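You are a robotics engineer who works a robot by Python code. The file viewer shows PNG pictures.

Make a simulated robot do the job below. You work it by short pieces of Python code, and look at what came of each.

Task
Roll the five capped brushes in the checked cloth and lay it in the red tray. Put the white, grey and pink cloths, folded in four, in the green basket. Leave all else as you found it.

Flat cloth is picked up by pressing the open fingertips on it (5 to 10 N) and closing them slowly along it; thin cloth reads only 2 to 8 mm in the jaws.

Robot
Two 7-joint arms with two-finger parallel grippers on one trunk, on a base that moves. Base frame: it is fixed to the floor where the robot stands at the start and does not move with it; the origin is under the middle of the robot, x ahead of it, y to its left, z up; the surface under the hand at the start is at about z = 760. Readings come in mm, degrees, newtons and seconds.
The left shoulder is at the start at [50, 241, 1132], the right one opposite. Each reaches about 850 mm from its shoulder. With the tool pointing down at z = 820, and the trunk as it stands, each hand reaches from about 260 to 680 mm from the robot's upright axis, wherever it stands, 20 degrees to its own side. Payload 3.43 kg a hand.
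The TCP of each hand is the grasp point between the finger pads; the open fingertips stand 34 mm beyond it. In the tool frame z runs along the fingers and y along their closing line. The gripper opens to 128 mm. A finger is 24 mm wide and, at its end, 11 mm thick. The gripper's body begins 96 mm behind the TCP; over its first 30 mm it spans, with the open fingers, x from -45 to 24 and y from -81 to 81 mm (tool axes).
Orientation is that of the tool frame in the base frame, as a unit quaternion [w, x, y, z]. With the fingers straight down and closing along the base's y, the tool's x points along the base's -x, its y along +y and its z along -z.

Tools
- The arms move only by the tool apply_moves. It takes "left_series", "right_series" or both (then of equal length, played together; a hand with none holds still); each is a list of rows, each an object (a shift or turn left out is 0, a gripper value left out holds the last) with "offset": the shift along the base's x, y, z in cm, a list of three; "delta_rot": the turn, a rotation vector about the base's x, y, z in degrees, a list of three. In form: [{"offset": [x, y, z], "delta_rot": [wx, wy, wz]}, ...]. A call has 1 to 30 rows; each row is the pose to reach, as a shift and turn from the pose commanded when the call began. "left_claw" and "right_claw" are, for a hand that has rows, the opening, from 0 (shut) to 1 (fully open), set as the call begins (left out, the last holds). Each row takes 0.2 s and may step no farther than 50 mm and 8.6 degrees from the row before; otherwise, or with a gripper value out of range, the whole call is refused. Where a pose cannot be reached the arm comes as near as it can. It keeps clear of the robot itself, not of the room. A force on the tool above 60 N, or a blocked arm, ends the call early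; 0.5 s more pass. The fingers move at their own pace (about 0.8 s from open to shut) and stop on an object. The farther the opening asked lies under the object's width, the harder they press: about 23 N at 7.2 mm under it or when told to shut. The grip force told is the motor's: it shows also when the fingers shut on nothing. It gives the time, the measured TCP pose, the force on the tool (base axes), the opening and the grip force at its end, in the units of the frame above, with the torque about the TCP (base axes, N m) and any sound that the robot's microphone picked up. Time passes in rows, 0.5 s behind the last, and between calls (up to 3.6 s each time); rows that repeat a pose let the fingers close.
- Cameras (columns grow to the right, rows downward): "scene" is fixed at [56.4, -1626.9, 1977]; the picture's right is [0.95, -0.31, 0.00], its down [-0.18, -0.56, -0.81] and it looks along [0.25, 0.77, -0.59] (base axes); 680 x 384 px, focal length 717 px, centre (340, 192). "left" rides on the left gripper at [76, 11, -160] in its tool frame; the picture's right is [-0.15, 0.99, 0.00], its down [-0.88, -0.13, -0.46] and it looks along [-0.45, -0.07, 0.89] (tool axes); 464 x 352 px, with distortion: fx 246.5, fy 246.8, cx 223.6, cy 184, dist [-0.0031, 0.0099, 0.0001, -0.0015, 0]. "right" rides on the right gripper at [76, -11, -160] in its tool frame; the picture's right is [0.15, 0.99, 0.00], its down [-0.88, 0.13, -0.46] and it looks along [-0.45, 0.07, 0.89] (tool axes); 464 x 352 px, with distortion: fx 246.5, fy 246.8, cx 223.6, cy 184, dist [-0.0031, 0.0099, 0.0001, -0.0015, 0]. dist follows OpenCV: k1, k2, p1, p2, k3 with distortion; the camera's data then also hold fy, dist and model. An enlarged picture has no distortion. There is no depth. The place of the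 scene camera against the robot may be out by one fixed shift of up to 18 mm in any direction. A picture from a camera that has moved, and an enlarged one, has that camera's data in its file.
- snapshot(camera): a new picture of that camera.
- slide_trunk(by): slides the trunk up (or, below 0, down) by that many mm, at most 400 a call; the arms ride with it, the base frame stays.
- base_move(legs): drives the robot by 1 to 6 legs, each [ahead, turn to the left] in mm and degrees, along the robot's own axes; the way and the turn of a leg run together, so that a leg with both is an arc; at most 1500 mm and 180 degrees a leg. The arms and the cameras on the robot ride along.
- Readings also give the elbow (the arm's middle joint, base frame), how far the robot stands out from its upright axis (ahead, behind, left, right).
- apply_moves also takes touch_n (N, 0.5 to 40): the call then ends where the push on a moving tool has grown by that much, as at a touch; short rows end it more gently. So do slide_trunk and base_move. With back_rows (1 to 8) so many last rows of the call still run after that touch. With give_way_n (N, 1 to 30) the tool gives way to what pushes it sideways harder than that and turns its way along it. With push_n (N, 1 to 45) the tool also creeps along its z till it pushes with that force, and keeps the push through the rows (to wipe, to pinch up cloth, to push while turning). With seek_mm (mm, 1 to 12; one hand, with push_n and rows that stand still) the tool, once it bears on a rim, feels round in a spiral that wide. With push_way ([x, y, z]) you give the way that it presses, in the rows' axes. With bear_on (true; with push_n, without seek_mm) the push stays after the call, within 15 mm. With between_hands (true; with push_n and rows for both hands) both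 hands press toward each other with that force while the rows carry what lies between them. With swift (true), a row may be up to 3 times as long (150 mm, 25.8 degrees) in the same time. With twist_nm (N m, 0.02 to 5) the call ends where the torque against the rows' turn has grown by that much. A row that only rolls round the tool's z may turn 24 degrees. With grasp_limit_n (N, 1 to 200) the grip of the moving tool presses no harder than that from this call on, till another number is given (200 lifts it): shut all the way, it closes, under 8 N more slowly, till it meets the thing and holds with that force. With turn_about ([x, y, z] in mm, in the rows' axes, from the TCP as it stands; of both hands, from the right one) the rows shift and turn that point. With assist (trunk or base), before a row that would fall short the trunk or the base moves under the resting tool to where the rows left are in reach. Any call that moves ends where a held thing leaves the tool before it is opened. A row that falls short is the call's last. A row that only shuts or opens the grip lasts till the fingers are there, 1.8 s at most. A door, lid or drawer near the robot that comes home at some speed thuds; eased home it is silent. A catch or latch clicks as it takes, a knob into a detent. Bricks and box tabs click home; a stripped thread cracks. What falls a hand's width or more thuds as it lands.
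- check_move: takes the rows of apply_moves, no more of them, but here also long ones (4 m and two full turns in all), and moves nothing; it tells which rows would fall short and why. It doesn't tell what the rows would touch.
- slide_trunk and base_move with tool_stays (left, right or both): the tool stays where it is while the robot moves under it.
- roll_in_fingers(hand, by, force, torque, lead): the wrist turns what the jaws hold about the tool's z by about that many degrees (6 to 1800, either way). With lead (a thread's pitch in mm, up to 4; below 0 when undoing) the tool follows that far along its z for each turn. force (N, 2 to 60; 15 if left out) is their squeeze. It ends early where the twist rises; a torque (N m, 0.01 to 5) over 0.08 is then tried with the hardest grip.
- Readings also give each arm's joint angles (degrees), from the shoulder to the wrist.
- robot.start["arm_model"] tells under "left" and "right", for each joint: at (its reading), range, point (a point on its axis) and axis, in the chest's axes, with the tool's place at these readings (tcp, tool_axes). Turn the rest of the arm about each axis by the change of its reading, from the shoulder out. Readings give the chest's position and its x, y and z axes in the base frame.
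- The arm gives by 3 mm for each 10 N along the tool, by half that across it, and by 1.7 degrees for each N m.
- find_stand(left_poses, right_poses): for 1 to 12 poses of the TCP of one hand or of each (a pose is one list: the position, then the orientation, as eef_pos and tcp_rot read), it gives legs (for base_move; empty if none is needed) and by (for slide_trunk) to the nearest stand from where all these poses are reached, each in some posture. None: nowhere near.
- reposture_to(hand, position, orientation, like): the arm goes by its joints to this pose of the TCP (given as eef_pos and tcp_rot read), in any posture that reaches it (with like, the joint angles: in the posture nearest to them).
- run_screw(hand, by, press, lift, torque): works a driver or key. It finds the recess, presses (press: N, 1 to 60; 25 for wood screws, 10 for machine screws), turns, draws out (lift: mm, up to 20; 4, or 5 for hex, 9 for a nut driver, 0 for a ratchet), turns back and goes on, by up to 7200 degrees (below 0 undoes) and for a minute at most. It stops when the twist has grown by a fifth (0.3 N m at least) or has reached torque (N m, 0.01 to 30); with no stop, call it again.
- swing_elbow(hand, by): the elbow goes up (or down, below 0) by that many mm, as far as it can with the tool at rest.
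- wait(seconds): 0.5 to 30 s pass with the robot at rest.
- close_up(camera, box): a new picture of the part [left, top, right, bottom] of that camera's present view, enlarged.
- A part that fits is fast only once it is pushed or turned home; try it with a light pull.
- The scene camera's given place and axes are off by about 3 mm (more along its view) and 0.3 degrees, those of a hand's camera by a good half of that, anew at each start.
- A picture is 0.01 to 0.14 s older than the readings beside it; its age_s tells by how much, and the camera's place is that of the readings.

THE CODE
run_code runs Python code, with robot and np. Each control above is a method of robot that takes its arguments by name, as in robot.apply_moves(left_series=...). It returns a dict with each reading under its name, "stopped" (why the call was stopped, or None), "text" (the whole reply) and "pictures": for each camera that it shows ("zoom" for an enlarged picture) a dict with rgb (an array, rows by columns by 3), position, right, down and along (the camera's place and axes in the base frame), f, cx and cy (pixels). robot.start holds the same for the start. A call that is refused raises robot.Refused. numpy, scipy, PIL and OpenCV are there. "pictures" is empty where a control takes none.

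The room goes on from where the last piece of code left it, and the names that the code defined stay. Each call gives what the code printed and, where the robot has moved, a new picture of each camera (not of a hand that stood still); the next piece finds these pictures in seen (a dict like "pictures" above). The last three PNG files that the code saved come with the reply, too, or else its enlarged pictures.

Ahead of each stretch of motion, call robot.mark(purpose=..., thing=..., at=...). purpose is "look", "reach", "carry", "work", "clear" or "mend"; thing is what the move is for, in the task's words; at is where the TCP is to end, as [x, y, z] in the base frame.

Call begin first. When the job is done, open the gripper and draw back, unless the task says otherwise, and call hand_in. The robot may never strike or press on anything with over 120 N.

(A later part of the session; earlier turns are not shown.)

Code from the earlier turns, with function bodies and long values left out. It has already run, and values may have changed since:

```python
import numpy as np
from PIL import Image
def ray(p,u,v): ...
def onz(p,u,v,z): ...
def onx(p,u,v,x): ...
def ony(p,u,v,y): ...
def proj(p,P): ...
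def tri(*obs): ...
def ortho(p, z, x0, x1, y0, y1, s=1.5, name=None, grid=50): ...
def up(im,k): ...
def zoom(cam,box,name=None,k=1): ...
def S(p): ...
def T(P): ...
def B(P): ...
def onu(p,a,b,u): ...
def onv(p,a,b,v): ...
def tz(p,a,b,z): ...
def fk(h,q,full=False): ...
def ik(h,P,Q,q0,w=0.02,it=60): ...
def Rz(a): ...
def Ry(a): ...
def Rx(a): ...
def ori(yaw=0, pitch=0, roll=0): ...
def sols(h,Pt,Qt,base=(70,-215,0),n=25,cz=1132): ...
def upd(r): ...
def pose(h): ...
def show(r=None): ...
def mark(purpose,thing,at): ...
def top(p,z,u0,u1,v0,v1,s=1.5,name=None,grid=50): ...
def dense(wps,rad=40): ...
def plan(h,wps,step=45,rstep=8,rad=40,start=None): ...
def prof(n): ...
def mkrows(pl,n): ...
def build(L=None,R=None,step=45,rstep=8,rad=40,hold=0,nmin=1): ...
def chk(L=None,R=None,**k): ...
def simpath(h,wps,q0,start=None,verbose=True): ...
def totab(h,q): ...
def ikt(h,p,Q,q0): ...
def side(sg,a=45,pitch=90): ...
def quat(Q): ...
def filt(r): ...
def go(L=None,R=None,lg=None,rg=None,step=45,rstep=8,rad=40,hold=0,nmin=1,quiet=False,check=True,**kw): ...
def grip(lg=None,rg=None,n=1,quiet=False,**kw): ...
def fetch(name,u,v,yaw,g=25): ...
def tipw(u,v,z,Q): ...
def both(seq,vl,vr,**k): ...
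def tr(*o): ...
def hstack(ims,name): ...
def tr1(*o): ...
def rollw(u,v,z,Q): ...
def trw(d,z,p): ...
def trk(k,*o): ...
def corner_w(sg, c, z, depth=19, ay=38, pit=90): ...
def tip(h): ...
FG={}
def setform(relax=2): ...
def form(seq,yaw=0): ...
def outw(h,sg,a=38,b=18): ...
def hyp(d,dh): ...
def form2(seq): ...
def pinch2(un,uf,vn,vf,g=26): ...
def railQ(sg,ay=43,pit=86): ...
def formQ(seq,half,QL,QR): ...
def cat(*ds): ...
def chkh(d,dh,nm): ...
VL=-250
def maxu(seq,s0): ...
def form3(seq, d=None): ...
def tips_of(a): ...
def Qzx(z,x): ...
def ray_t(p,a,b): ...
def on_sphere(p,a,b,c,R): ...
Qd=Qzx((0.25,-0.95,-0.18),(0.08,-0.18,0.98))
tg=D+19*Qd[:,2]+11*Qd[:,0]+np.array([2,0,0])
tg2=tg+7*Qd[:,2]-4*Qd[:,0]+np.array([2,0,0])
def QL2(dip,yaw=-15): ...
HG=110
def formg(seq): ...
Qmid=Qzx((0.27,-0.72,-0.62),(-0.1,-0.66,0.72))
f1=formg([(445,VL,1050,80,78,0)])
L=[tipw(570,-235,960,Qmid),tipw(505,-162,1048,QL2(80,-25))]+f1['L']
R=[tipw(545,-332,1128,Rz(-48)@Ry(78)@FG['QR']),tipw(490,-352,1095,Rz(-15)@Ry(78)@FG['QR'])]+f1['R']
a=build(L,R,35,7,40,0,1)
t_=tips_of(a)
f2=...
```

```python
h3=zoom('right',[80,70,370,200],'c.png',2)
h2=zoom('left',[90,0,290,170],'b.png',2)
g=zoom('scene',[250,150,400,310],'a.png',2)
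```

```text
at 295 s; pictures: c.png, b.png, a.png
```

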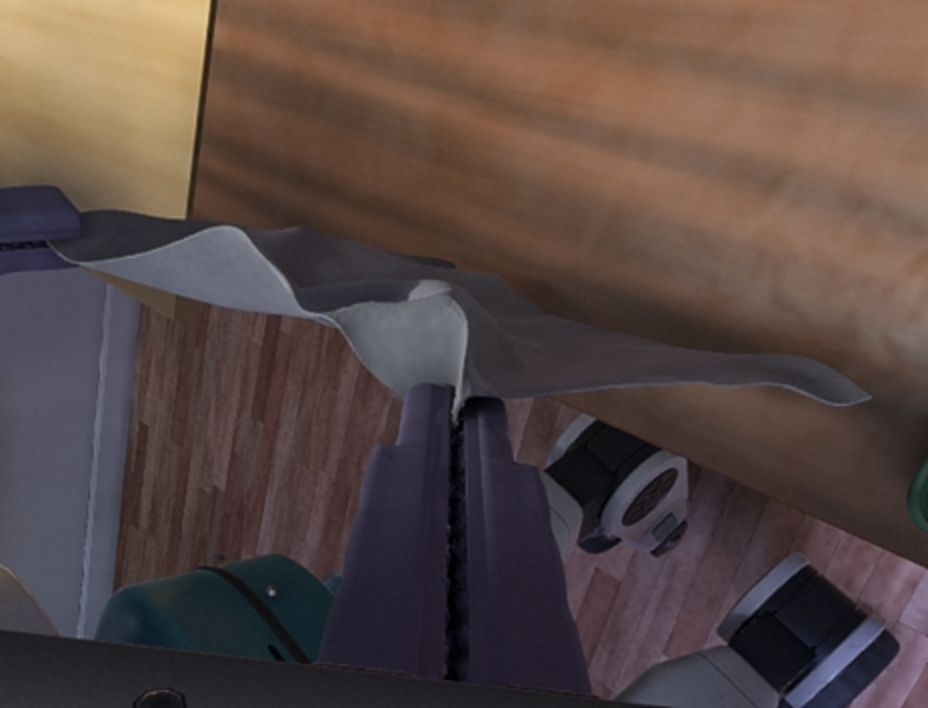

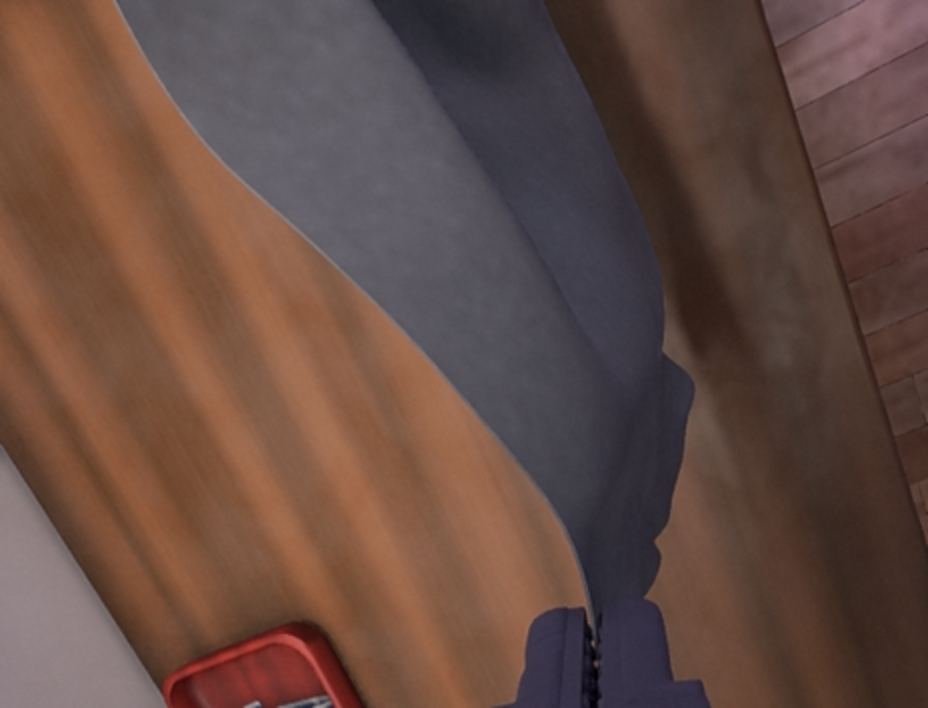

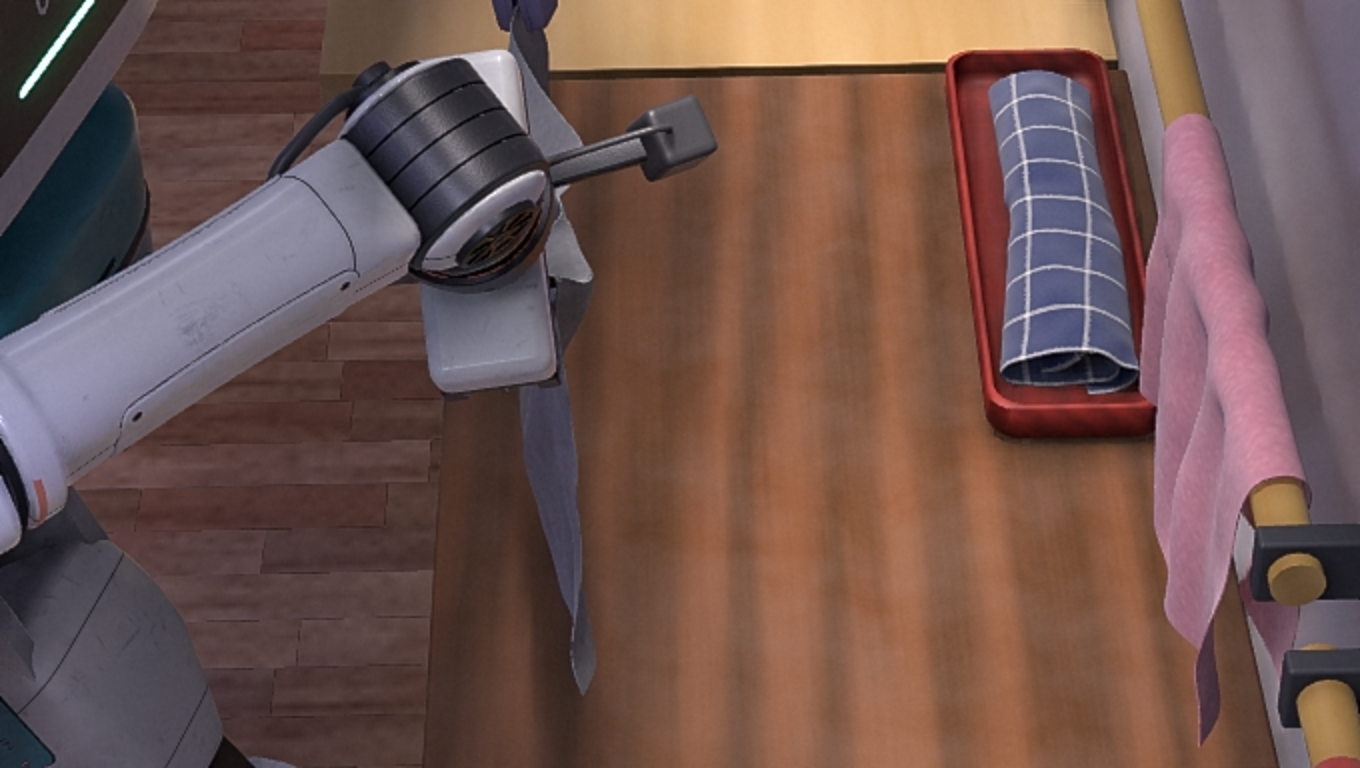

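```python
print(tr((S(g),583,695),(h3,871,398)))
HG=114
lay=[(438,VL,1018,82,80,0),(462,VL,995,82,80,0),(507,VL,972,83,80,0),(590,VL,882,83,78,0)]
back=[(558,VL,850,83,74,0),(506,VL,802,83,68,-2),(488,VL,776,83,64,-3)]
chk(**formg(lay+back),step=30,rstep=7)
```

```text
(array([ 466.1, -407.7,  851.5]), [0.4, 0.4])
rows 14
every row is in reach
at 295 s; pictures: scene
```

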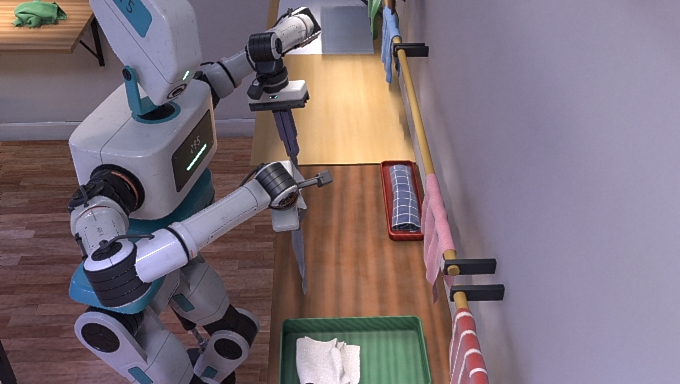

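```python
print(tr((h2,693,388),(h3,455,266)))
print(tr((h2,657,540),(h3,455,266)))
for z in(800,815,830,850):
    P=tz(S(g),583/2,695/2,z); print(P,2*proj(h3,B(P)))
    print('  h3 ray',tz(h3,871/2,398/2,z),'h2 rays',tz(h2,693/2,388/2,z),tz(h2,657/2,540/2,z))
h2f=zoom('left',[0,0,464,352],'b.png',2)
h3=zoom('right',[270,100,370,180],'c.png',2)
g=zoom('scene',[280,250,340,310],'a.png',2)
```

```text
(array([ 450.4, -160.2,  831.4]), [3.3, 3.3])
(array([ 467.5, -121.3,  808.6]), [23.3, 23.3])
[ 464.  -354.8  800. ] [787.2 359.8]
  h3 ray [ 460.6 -397.9  800. ] h2 rays [ 452.7 -158.6  800. ] [ 490.2 -105.9  800. ]
[ 464.5 -370.2  815. ] [808.2 369.9]
  h3 ray [ 462.4 -400.8  815. ] h2 rays [ 450.2 -160.   815. ] [ 486.4 -109.1  815. ]
[ 465.  -385.6  830. ] [831.5 381.2]
  h3 ray [ 464.1 -403.6  830. ] h2 rays [ 447.6 -161.4  830. ] [ 482.5 -112.3  830. ]
[ 465.7 -406.1  850. ] [866.9 398.3]
  h3 ray [ 466.4 -407.5  850. ] h2 rays [ 444.1 -163.2  850. ] [ 477.3 -116.6  850. ]
at 295 s; pictures: b.png, c.png, a.png
```

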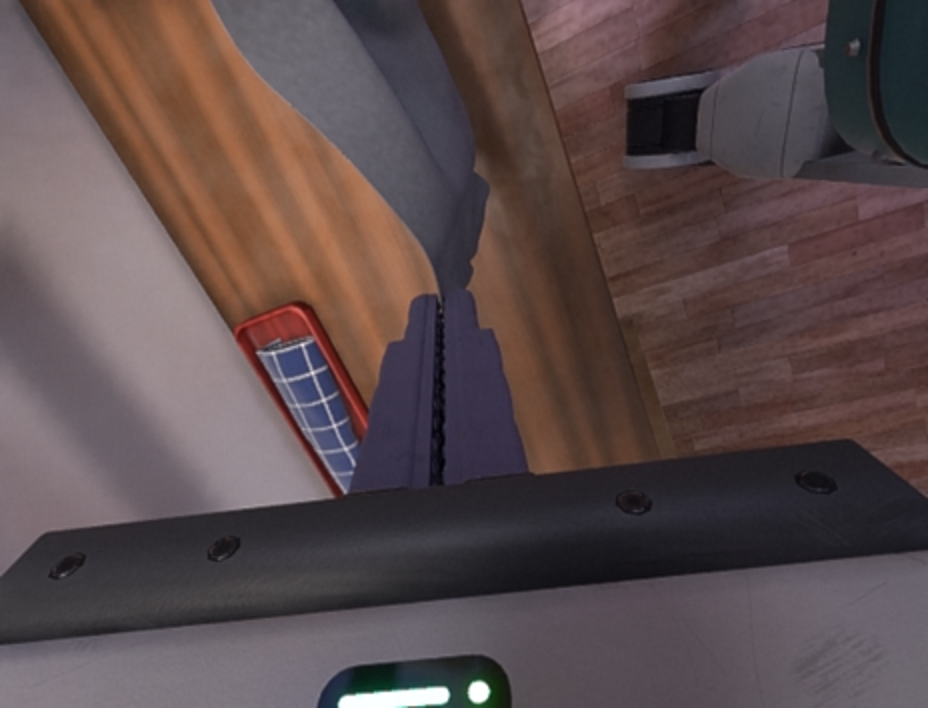

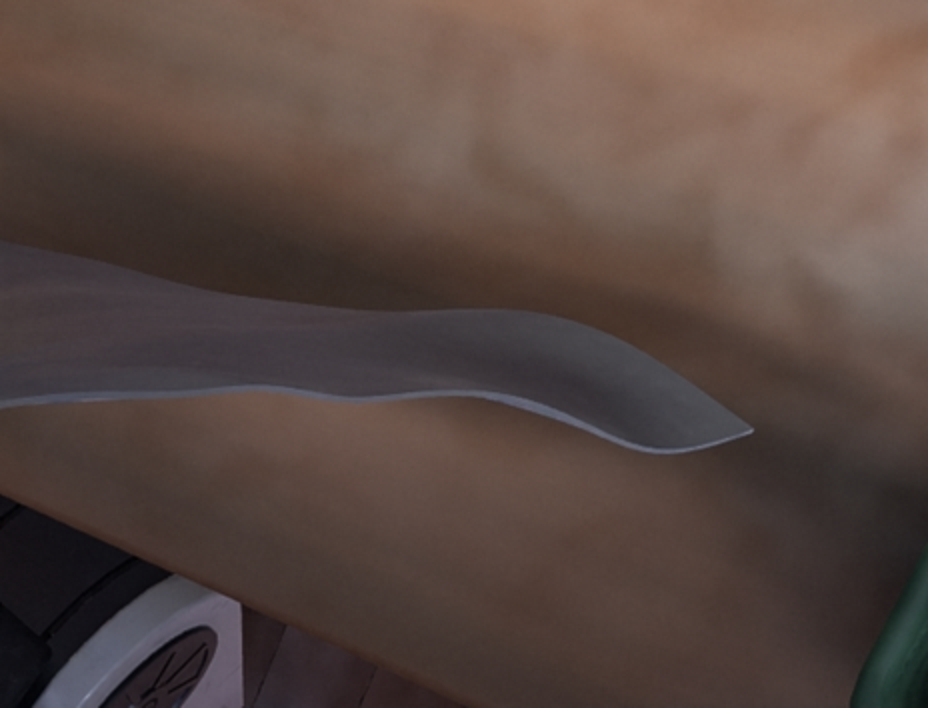

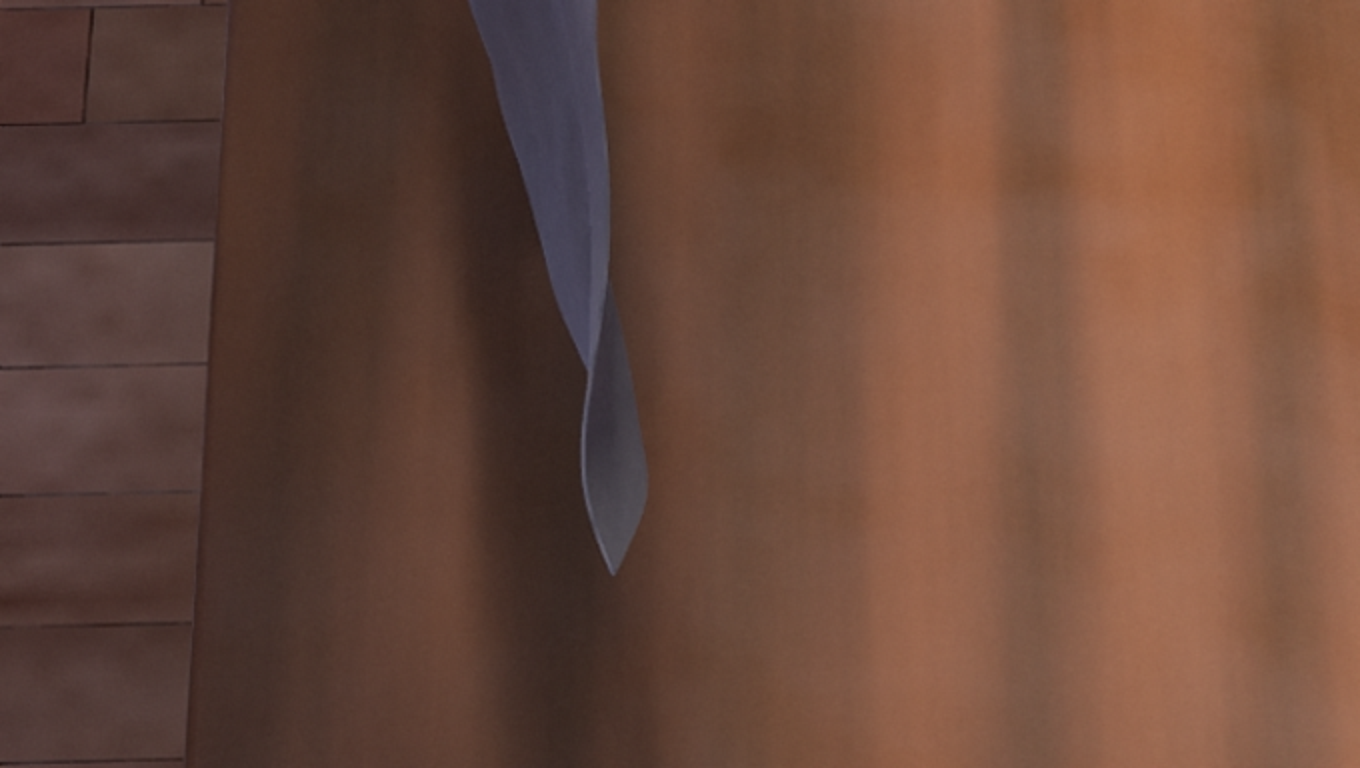

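```python
HG=113
lay=[(432,VL,988,82,80,25),(454,VL,960,82,80,25),(502,VL,940,83,80,25),(587,VL,855,83,78,24)]
mark('work','grey cloth: lay the first half flat',(587,VL,890))
r=go(**formg(lay),step=22,rad=25)
g2=zoom('scene',[250,200,400,335],'a.png',2)
h2=zoom('left',[0,0,464,352],'b.png',2); h3=zoom('right',[0,0,464,352],'c.png',2)
```

```text
t 298.6 stopped: None
left [ 579.7 -135.5  912.1] z [0.2, -0.05, -0.98] x [-0.26, -0.97, -0.0] gap 1.5 grip 22.7 F [-1.4 -0.2  0. ] q [93, 49, -91, 117, -99, 86, -22]
right [ 586.6 -386.3  880. ] z [0.02, 0.67, -0.74] x [1.0, 0.04, 0.07] gap 1.9 grip 23.1 F [1.  1.6 0.9] q [90, 30, -104, 72, -44, 62, 6]
at 299 s; pictures: scene, right, left, a.png, b.png, c.png
```

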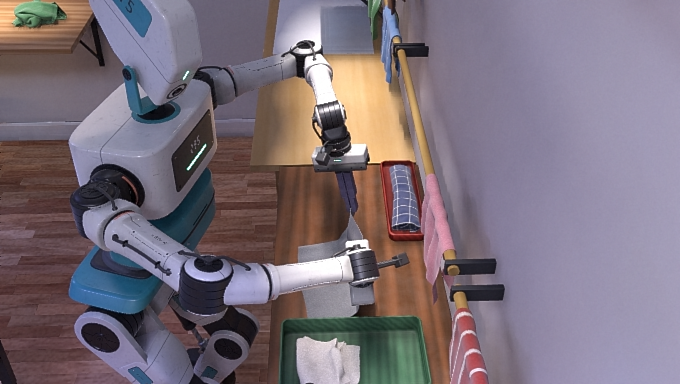

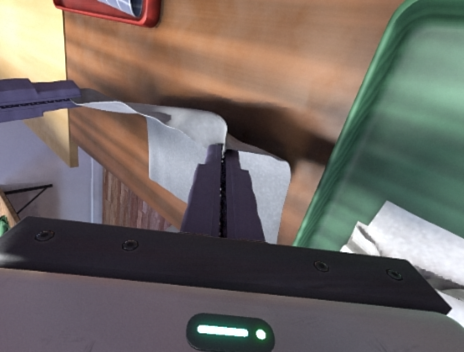

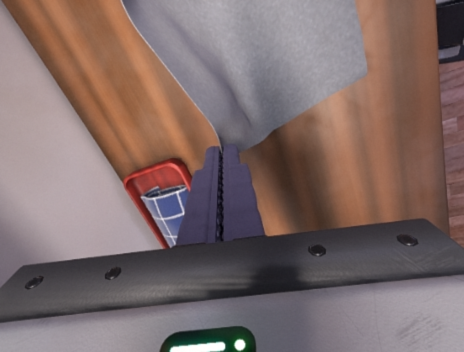

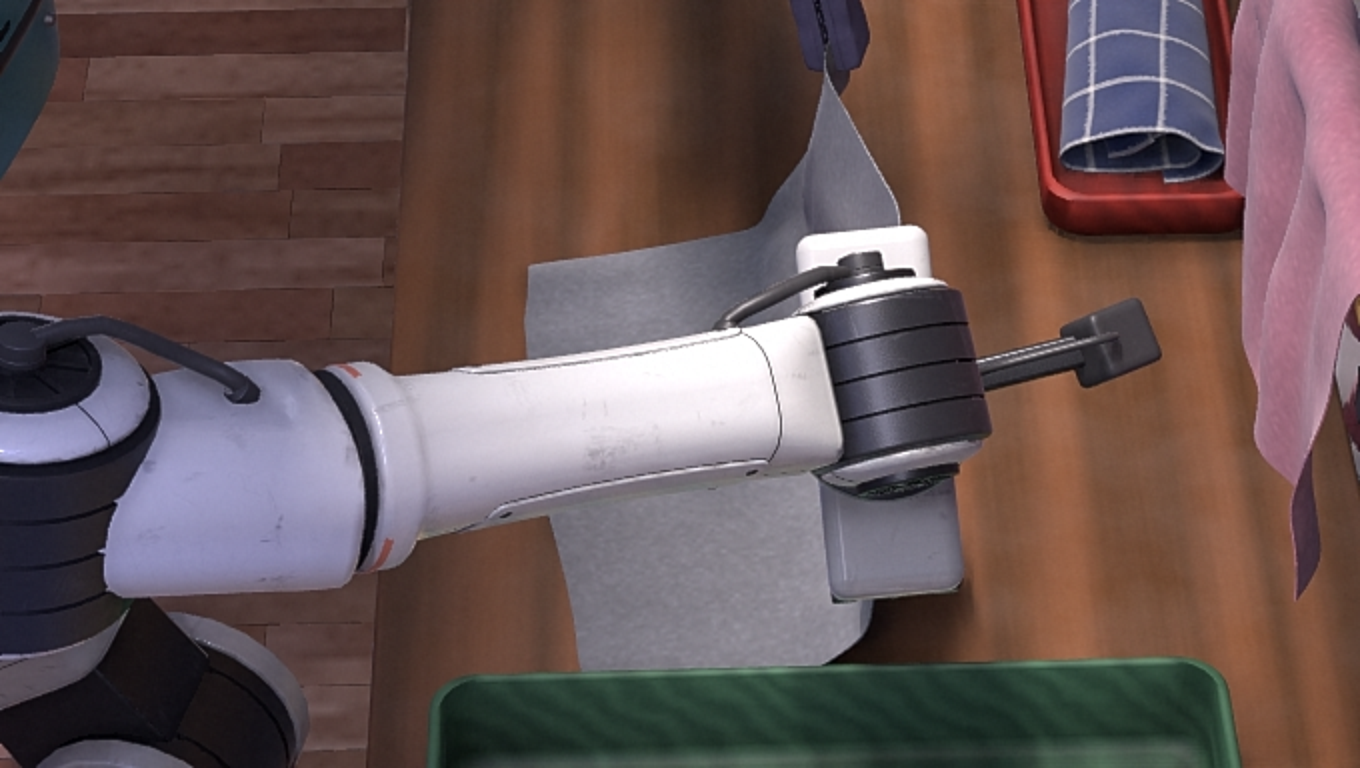

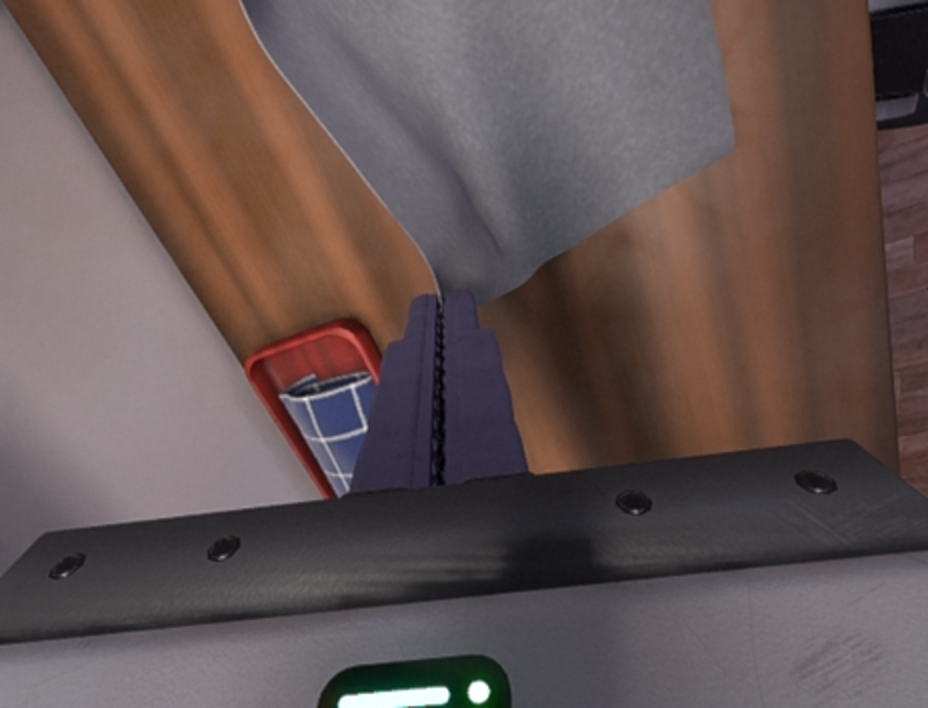

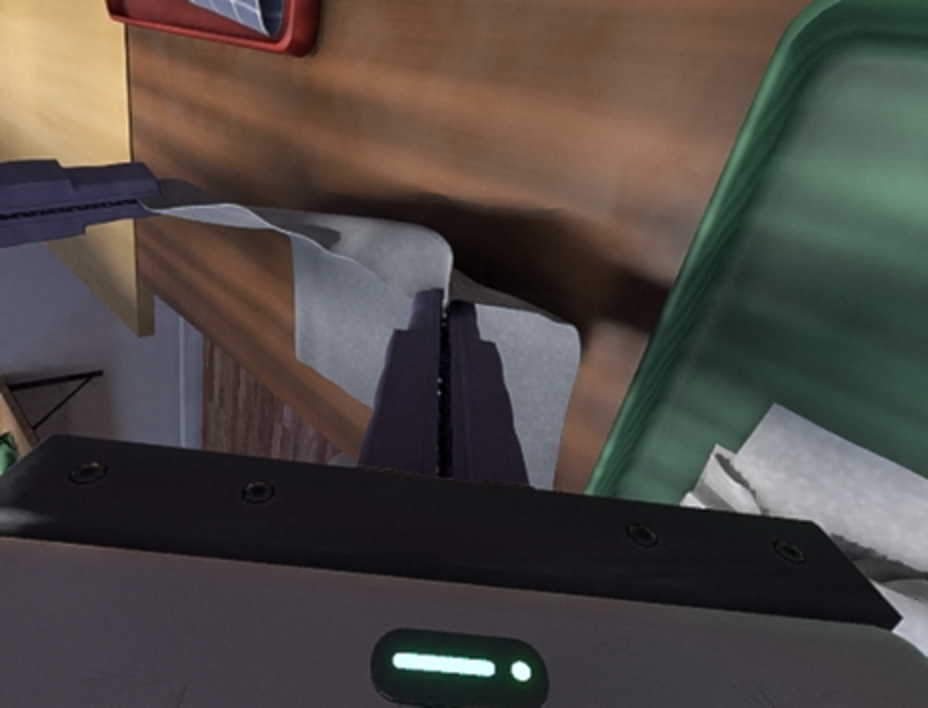

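```python
s=S(g2)
print('near-left',tz(s,529/2,266/2,761),tz(h2,735/2,151/2,761),tz(h3,298/2,360/2,761))
for px in[(525,320),(550,520),(570,600),(581,669),(755,227),(825,664)]: print(px,tz(s,px[0]/2,px[1]/2,761))
for px in[(553,485),(570,410),(580,345)]: print('h3',px,tz(h3,px[0]/2,px[1]/2,761))
for px in[(540,266),(710,0)]: print('h2',px,tz(h2,px[0]/2,px[1]/2,761))
```

```text
near-left [ 445.3 -137.   761. ] [ 446.  -136.5  761. ] [ 441.2 -136.2  761. ]
(525, 320) [ 443.9 -174.3  761. ]
(550, 520) [ 456.2 -303.   761. ]
(570, 600) [ 464.9 -350.7  761. ]
(581, 669) [ 469.5 -390.1  761. ]
(755, 227) [ 549.5 -113.   761. ]
(825, 664) [ 569.  -390.7  761. ]
h3 (553, 485) [ 483.1 -400.2  761. ]
h3 (570, 410) [ 533.1 -393.   761. ]
h3 (580, 345) [ 570.9 -384.9  761. ]
h2 (540, 266) [ 558.7 -112.8  761. ]
h2 (710, 0) [ 445.5 -206.2  761. ]
at 299 s; pictures: none, as the robot has not moved
```

```python
QRs=Ry(83)@FG['QR']
L=[tipw(548,-134,848,QL2(76,-10)),tipw(492,-140,802,QL2(72,-6)),tipw(462,-143,772,QL2(69,-6))]
R=[tipw(560,-370,838,Rz(3)@Rx(-4)@QRs),tipw(514,-375,802,Rz(6)@Rx(-9)@QRs),tipw(488,-378,775,Rz(6)@Rx(-11)@QRs)]
print(R[-1][1][:,2])
chk(L=L,R=R,step=22,rad=25)
```

```text
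[-0.   0.5 -0.9]
rows 9
every row is in reach
at 299 s; pictures: scene
```

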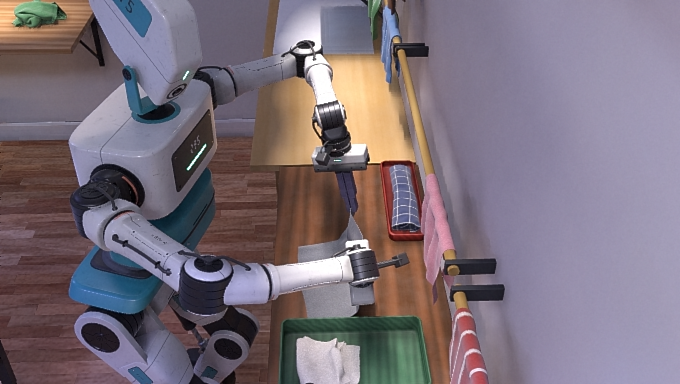

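```python
mark('work','grey cloth: fold in half',(475,-260,803))
r=go(L=L,R=R,step=22,rad=25)
g2=zoom('scene',[260,220,400,335],'a.png',2)
h2=zoom('left',[80,0,400,240],'b.png',2); h3=zoom('right',[60,0,380,240],'c.png',2)
```

```text
t 300.9 stopped: None
left [ 449.9 -142.   804.9] z [0.36, -0.04, -0.93] x [-0.1, -0.99, 0.0] gap 1.5 grip 23.1 F [ 0.7 -0.   1.2] q [78, 42, -106, 141, -134, 91, 23]
right [ 489.6 -395.6  804. ] z [-0.03, 0.51, -0.86] x [0.99, 0.16, 0.06] gap 1.9 grip 23.3 F [1.5 0.7 1.2] q [93, 37, -116, 95, -58, 50, 14]
at 301 s; pictures: scene, right, left, a.png, b.png, c.png
```

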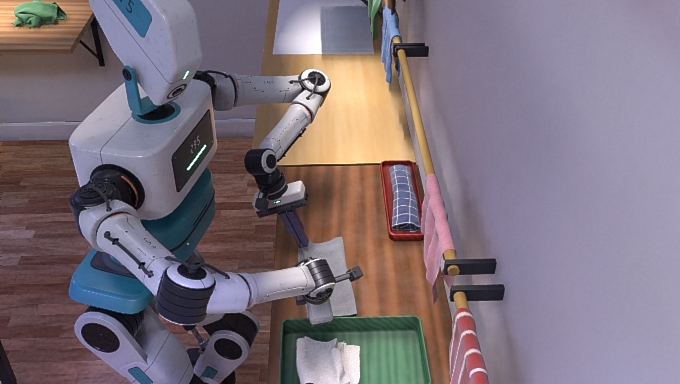

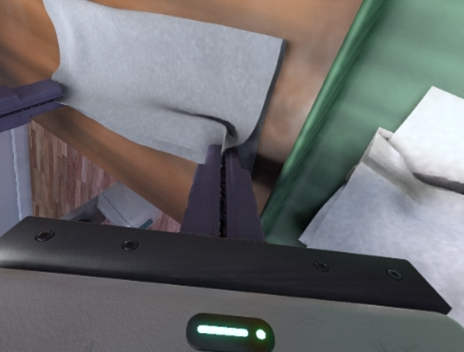

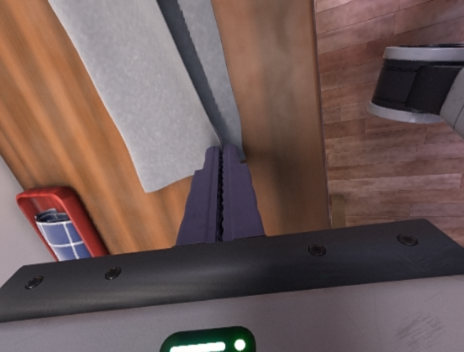

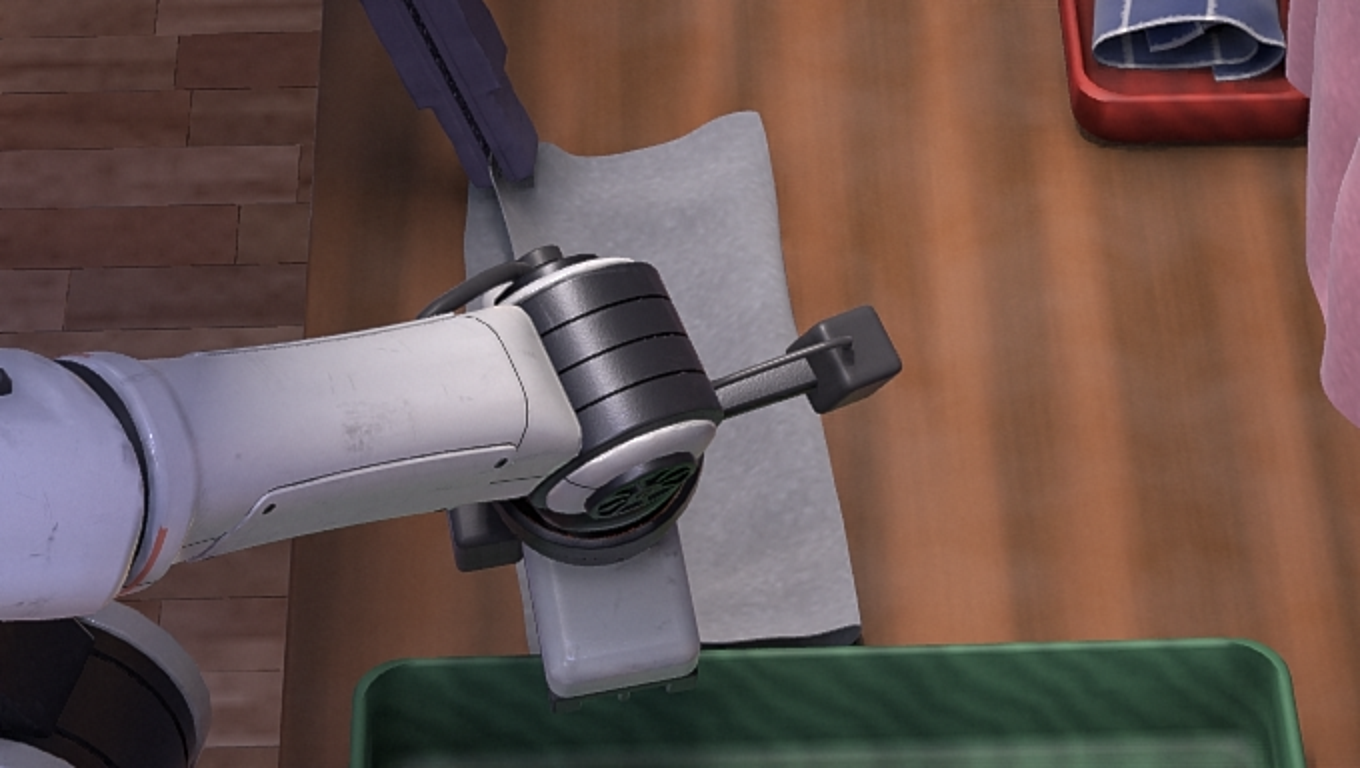

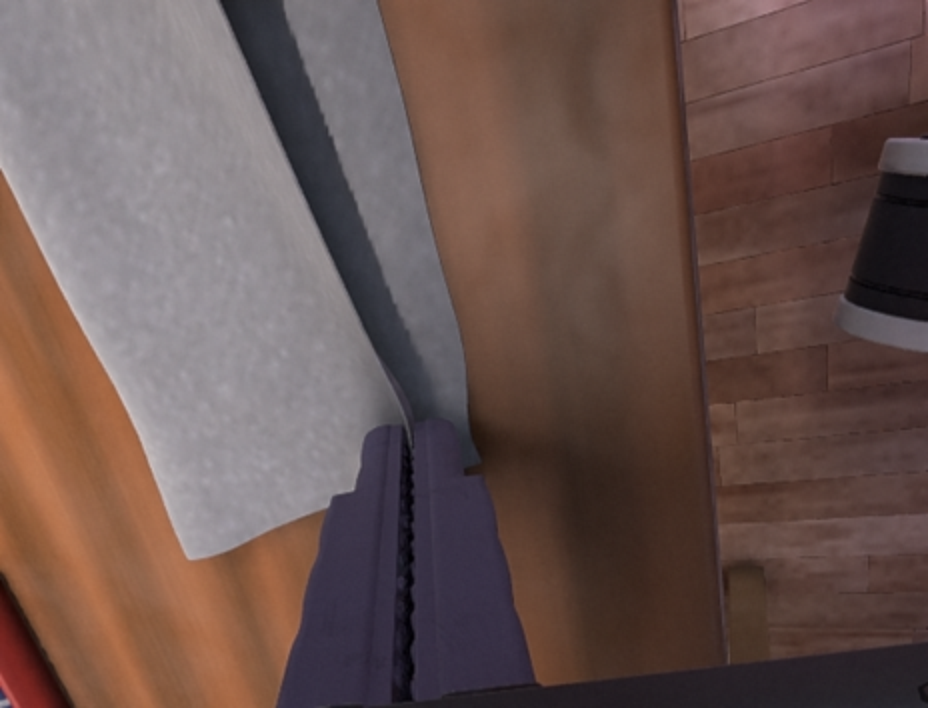

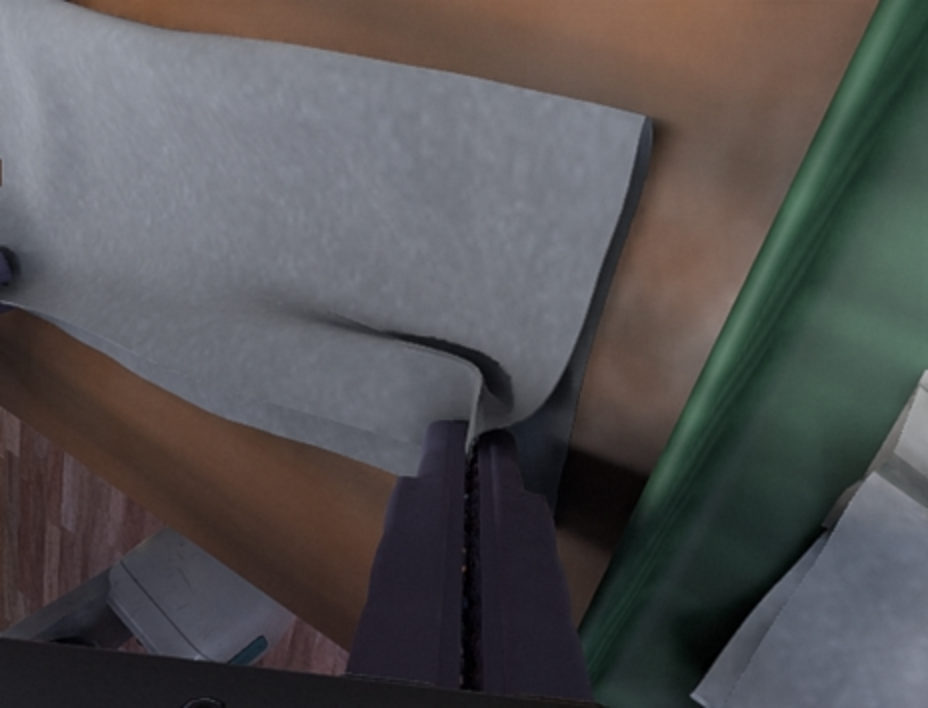

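```python
def QRg(rot,dip=0,yaw=0): return Rz(yaw)@Rx(-dip)@Ry(rot)@FG['QR']
L=[tipw(490,-140,812,QL2(73,-6)),tipw(545,-136,870,QL2(78,-8))]
R=[tipw(514,-374,815,QRg(100,6,6)),tipw(570,-368,872,QRg(128,0,6))]
print(R[-1][1].round(2))
p,Q=R[-1]; w=np.array([p+Q@np.array([x,y,z]) for x in(-45,24) for y in(-81,81) for z in(-96,-140)]+[p+Q@np.array([100,y,-160]) for y in(-30,30)]+[p+Q@np.array([0,0,-300])]); print(w.round(0))
chk(L=L,R=R,step=22,rad=25)
```

```text
[[ 0.7 -0.3 -0.6]
 [ 0.1 -0.8  0.6]
 [-0.7 -0.5 -0.5]]
[[ 639. -390. 1014.]
 [ 664. -417. 1038.]
 [ 584. -516.  929.]
 [ 610. -543.  953.]
 [ 690. -381.  969.]
 [ 715. -408.  993.]
 [ 636. -508.  884.]
 [ 661. -535.  908.]
 [ 767. -451.  927.]
 [ 746. -498.  895.]
 [ 763. -573. 1052.]]
rows 8
right hand would fall short: row 6, 7, 8 (row 6: the arm is stretched; short by 6.0 mm and 2.0 degrees; no clear posture reaches the last pose from here; it does with the base 100.0 mm ahead and 0.0 to the left; it does with the tool turned by [-16.0, -20.0, -16.0] degrees about the base axes; with assist the robot looks for a place from which the rows are in reach)
at 301 s; pictures: scene
```

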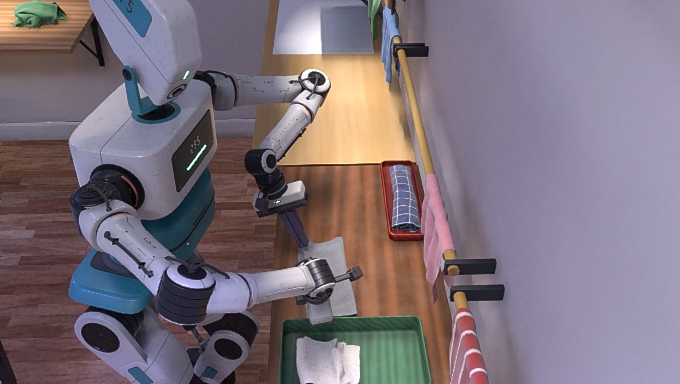

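```python
L=[tipw(460,-144,800,QL2(70,-6))]
R=[tipw(472,-374,828,QRg(116,6,6))]
p,Q=R[-1]; w=np.array([p+Q@np.array([x,y,z]) for x in(-45,24) for y in(-81,81) for z in(-96,-140)]+[p+Q@np.array([100,y,-160]) for y in(-30,30)]+[p+Q@np.array([0,0,-300])]); print(w.max(0).round(0),w.min(0).round(0))
mark('mend','grey cloth: pull out the pleat',(490,-390,850))
r=go(L=L,R=R,step=15,rstep=6)
g2=zoom('scene',[260,220,400,335],'a.png',2)
h3=zoom('right',[60,0,380,240],'c.png',2)
```

```text
[ 652. -377. 1062.] [ 474. -560.  865.]
t 302.8 stopped: None
left [ 448.9 -143.   831.4] z [0.34, -0.03, -0.94] x [-0.1, -0.99, -0.0] gap 1.5 grip 22.8 F [-0.4  0.5 -0.5] q [81, 42, -102, 143, -126, 93, 22]
right [ 487.2 -392.8  852.7] z [-0.45, 0.56, -0.7] x [0.87, 0.09, -0.49] gap 1.9 grip 23.0 F [ 1.3  1.2 -1.9] q [90, 24, -112, 67, -36, 85, 19]
at 303 s; pictures: scene, right, left, a.png, c.png
```

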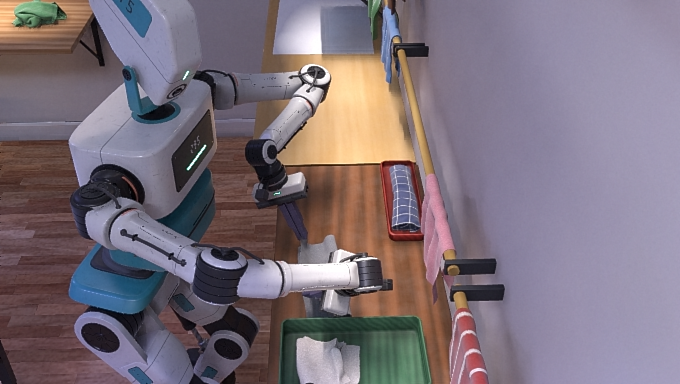

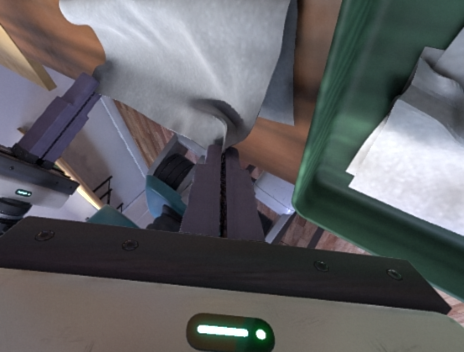

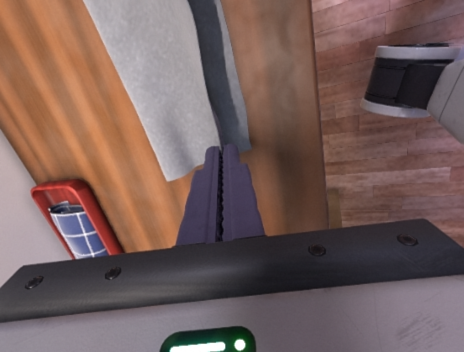

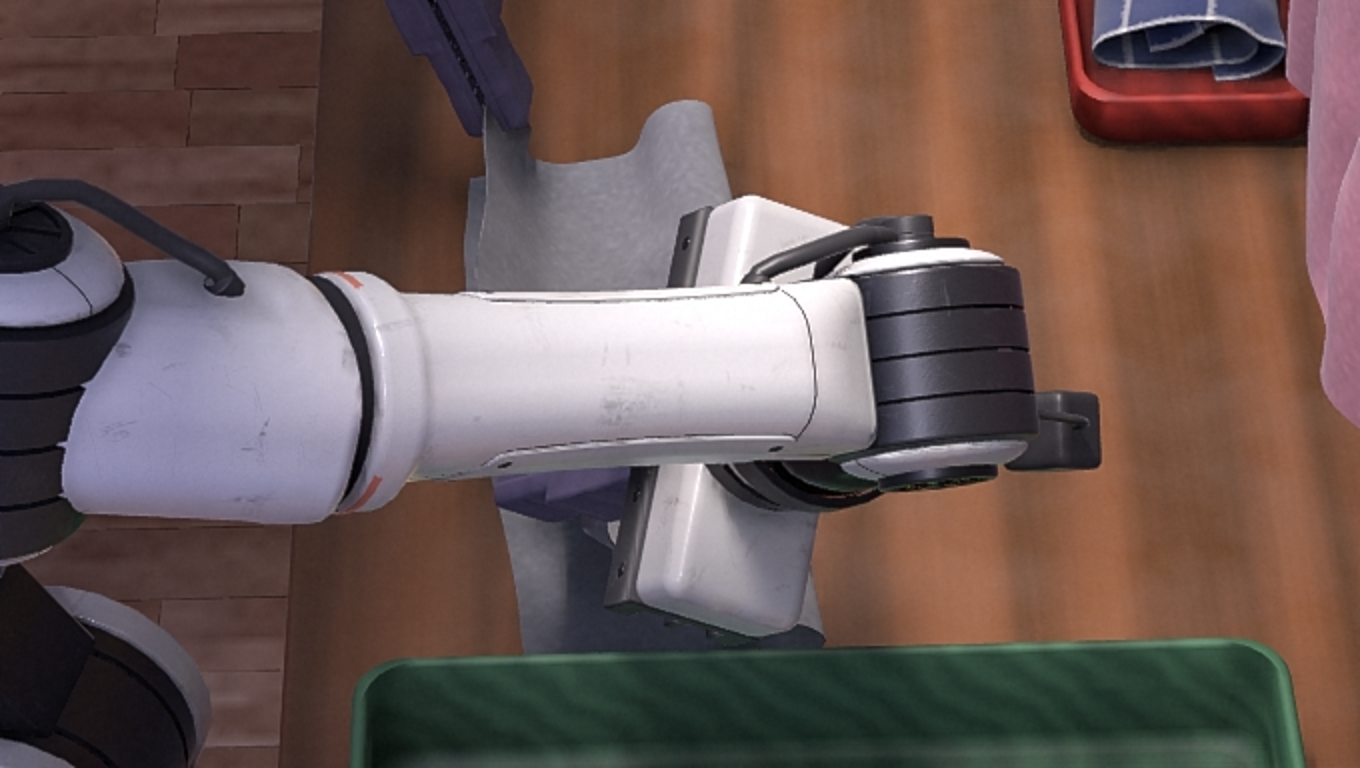

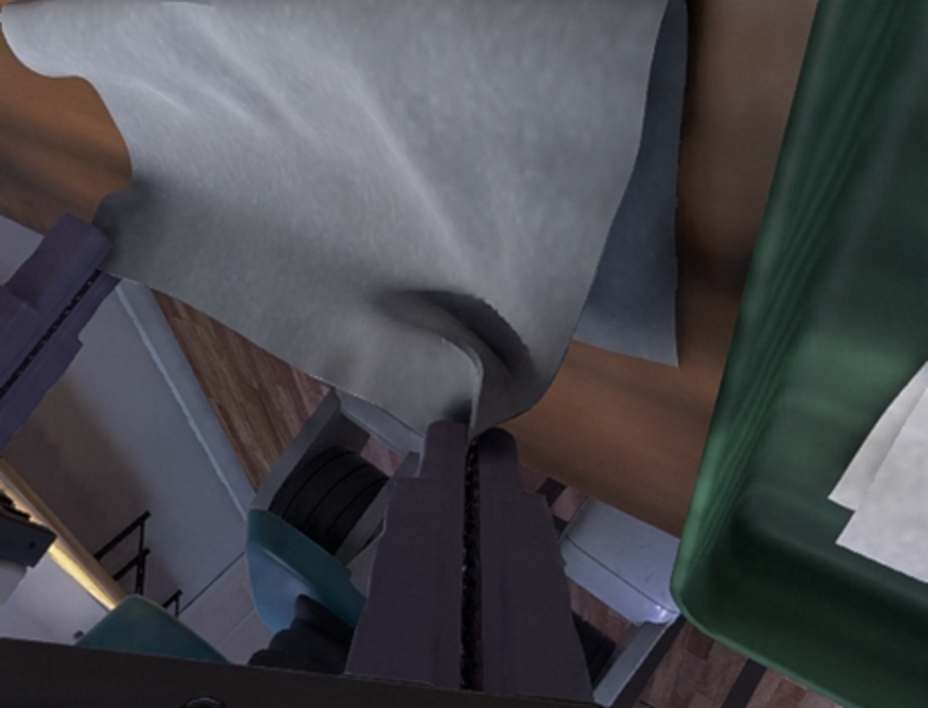

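```python
h3=zoom('right',[180,90,270,175],'c.png',2)
im=h3['rgb'].astype(float); im=np.clip((im-20)*1.9,0,255).astype(np.uint8); Image.fromarray(up(im,2)).save('c.png')
g2=zoom('scene',[290,270,350,320],'a.png',2)
h2=zoom('left',[80,0,300,170],'b.png',2)
```

```text
at 303 s; pictures: c.png, a.png, b.png
```

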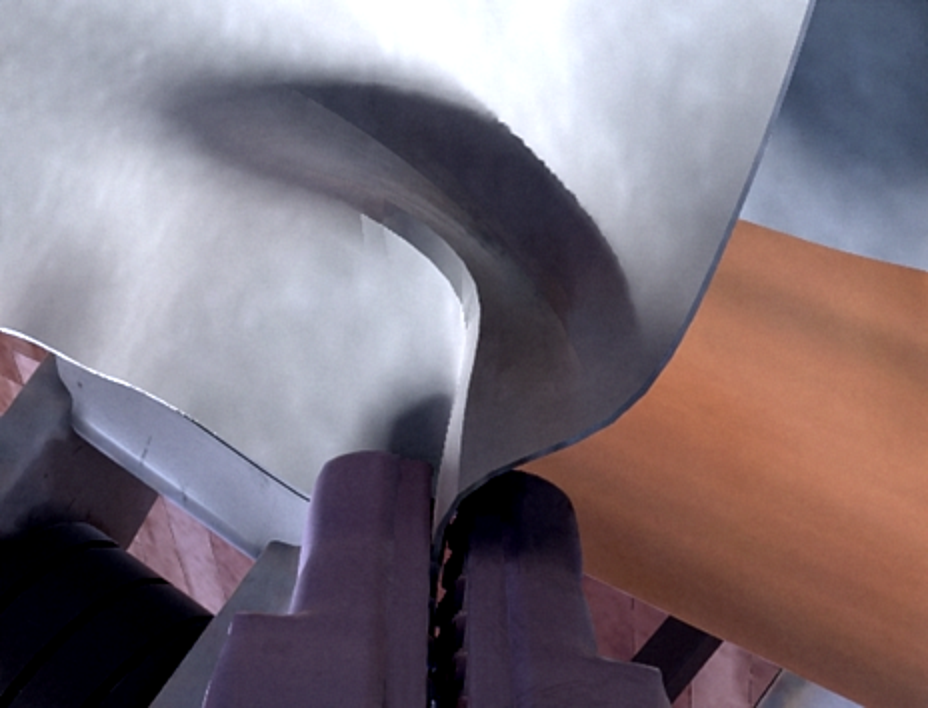

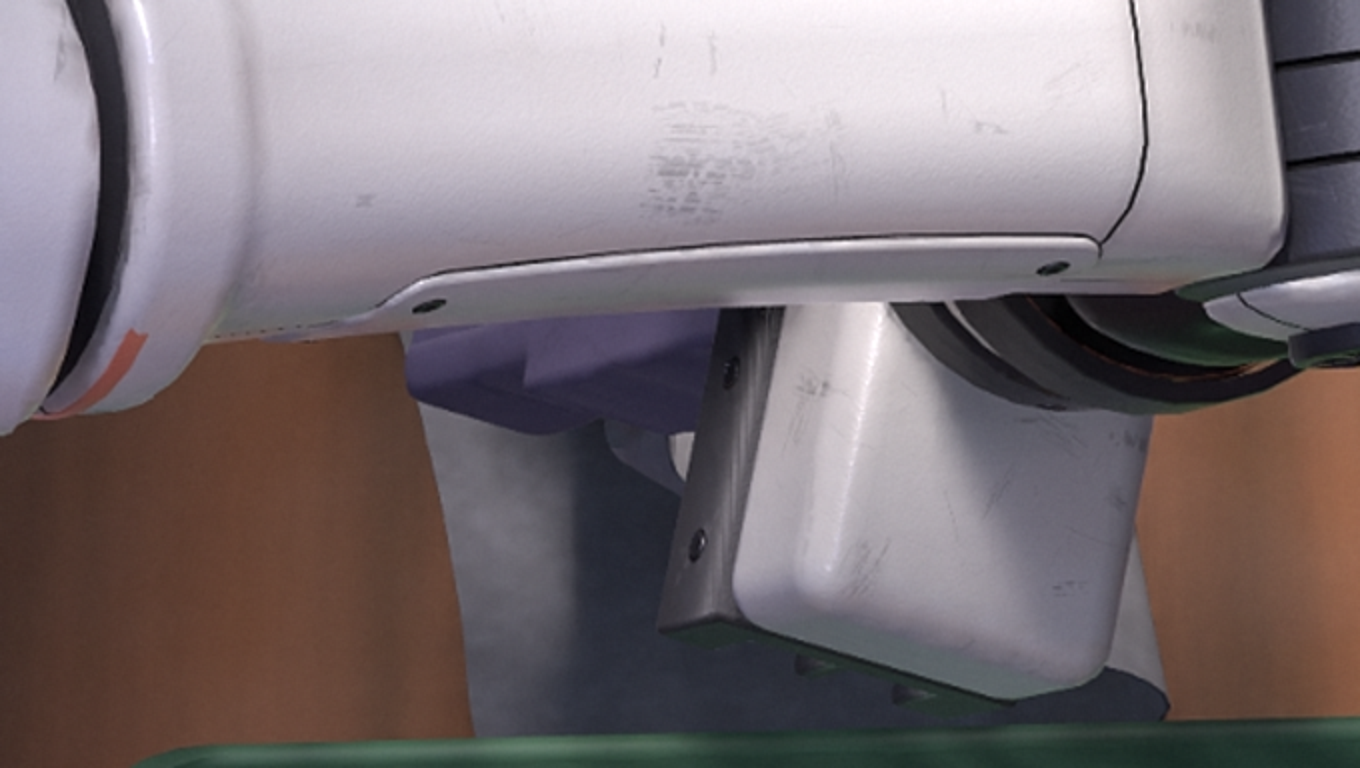

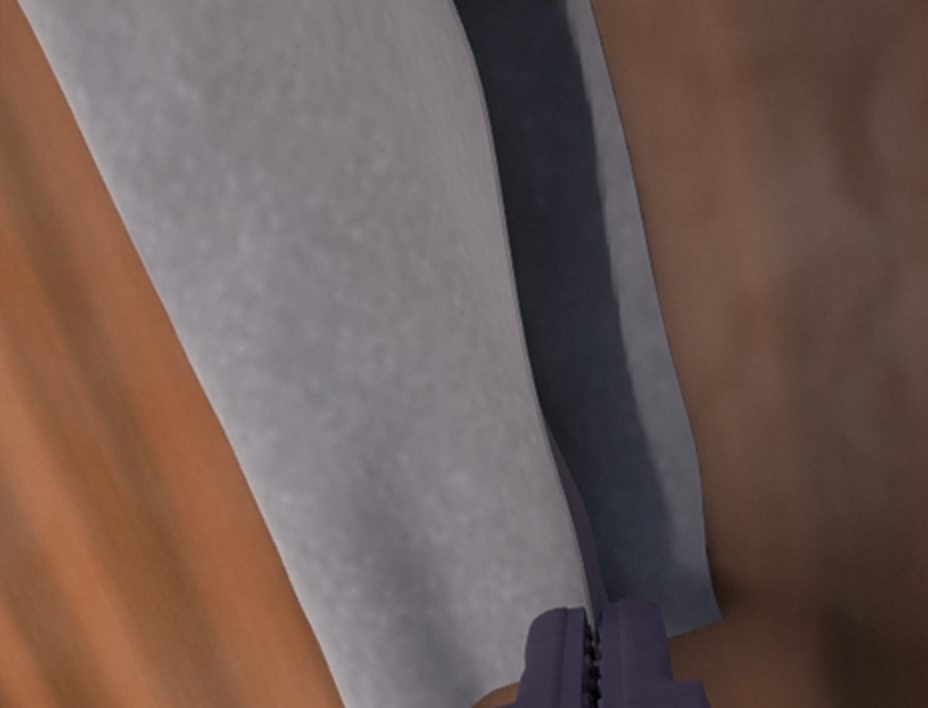

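```python
L=[tipw(468,-143,788,QL2(70,-6)),tipw(459,-143,772,QL2(70,-6))]
R=[tipw(502,-377,803,QRg(98,8,6)),tipw(498,-378,777,QRg(88,11,6))]
mark('work','grey cloth: fold in half',(478,-260,803))
go(L=L,R=R,step=15,rstep=6,rad=12,quiet=True)
mark('clear','grey cloth',(470,-260,840))
grip(lg=12,rg=12,n=1,quiet=True)
pl,Ql=pose('left'); pr,Qr=pose('right')
go(L=[(pl+np.array([-4,8,38]),Ql)],R=[(pr+np.array([-4,-20,34]),Qr)],step=20)
g2=zoom('scene',[260,220,400,335],'a.png',2)
h2=zoom('left',[80,0,400,240],'b.png',2); h3=zoom('right',[60,0,380,240],'c.png',2)
```

```text
Traceback (most recent call last):
  File "code155", line 8, in <module>
    go(L=[(pl+np.array([-4,8,38]),Ql)],R=[(pr+np.array([-4,-20,34]),Qr)],step=20)
    ~~^^^^^^^^^^^^^^^^^^^^^^^^^^^^^^^^^^^^^^^^^^^^^^^^^^^^^^^^^^^^^^^^^^^^^^^^^^^
  File "code21", line 10, in go
    if 'every row is in reach' not in t: raise RuntimeError(t)
                                         ^^^^^^^^^^^^^^^^^^^^^
RuntimeError: left hand would fall short: row 2 (row 2: joint 4 at its end (1 is at the shoulder); short by 11.0 mm and 0.0 degrees; the last pose is in reach with the trunk moved by 50.0 mm; with assist the robot looks for a place from which the rows are in reach)
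at 305 s; pictures: scene, right, left
```

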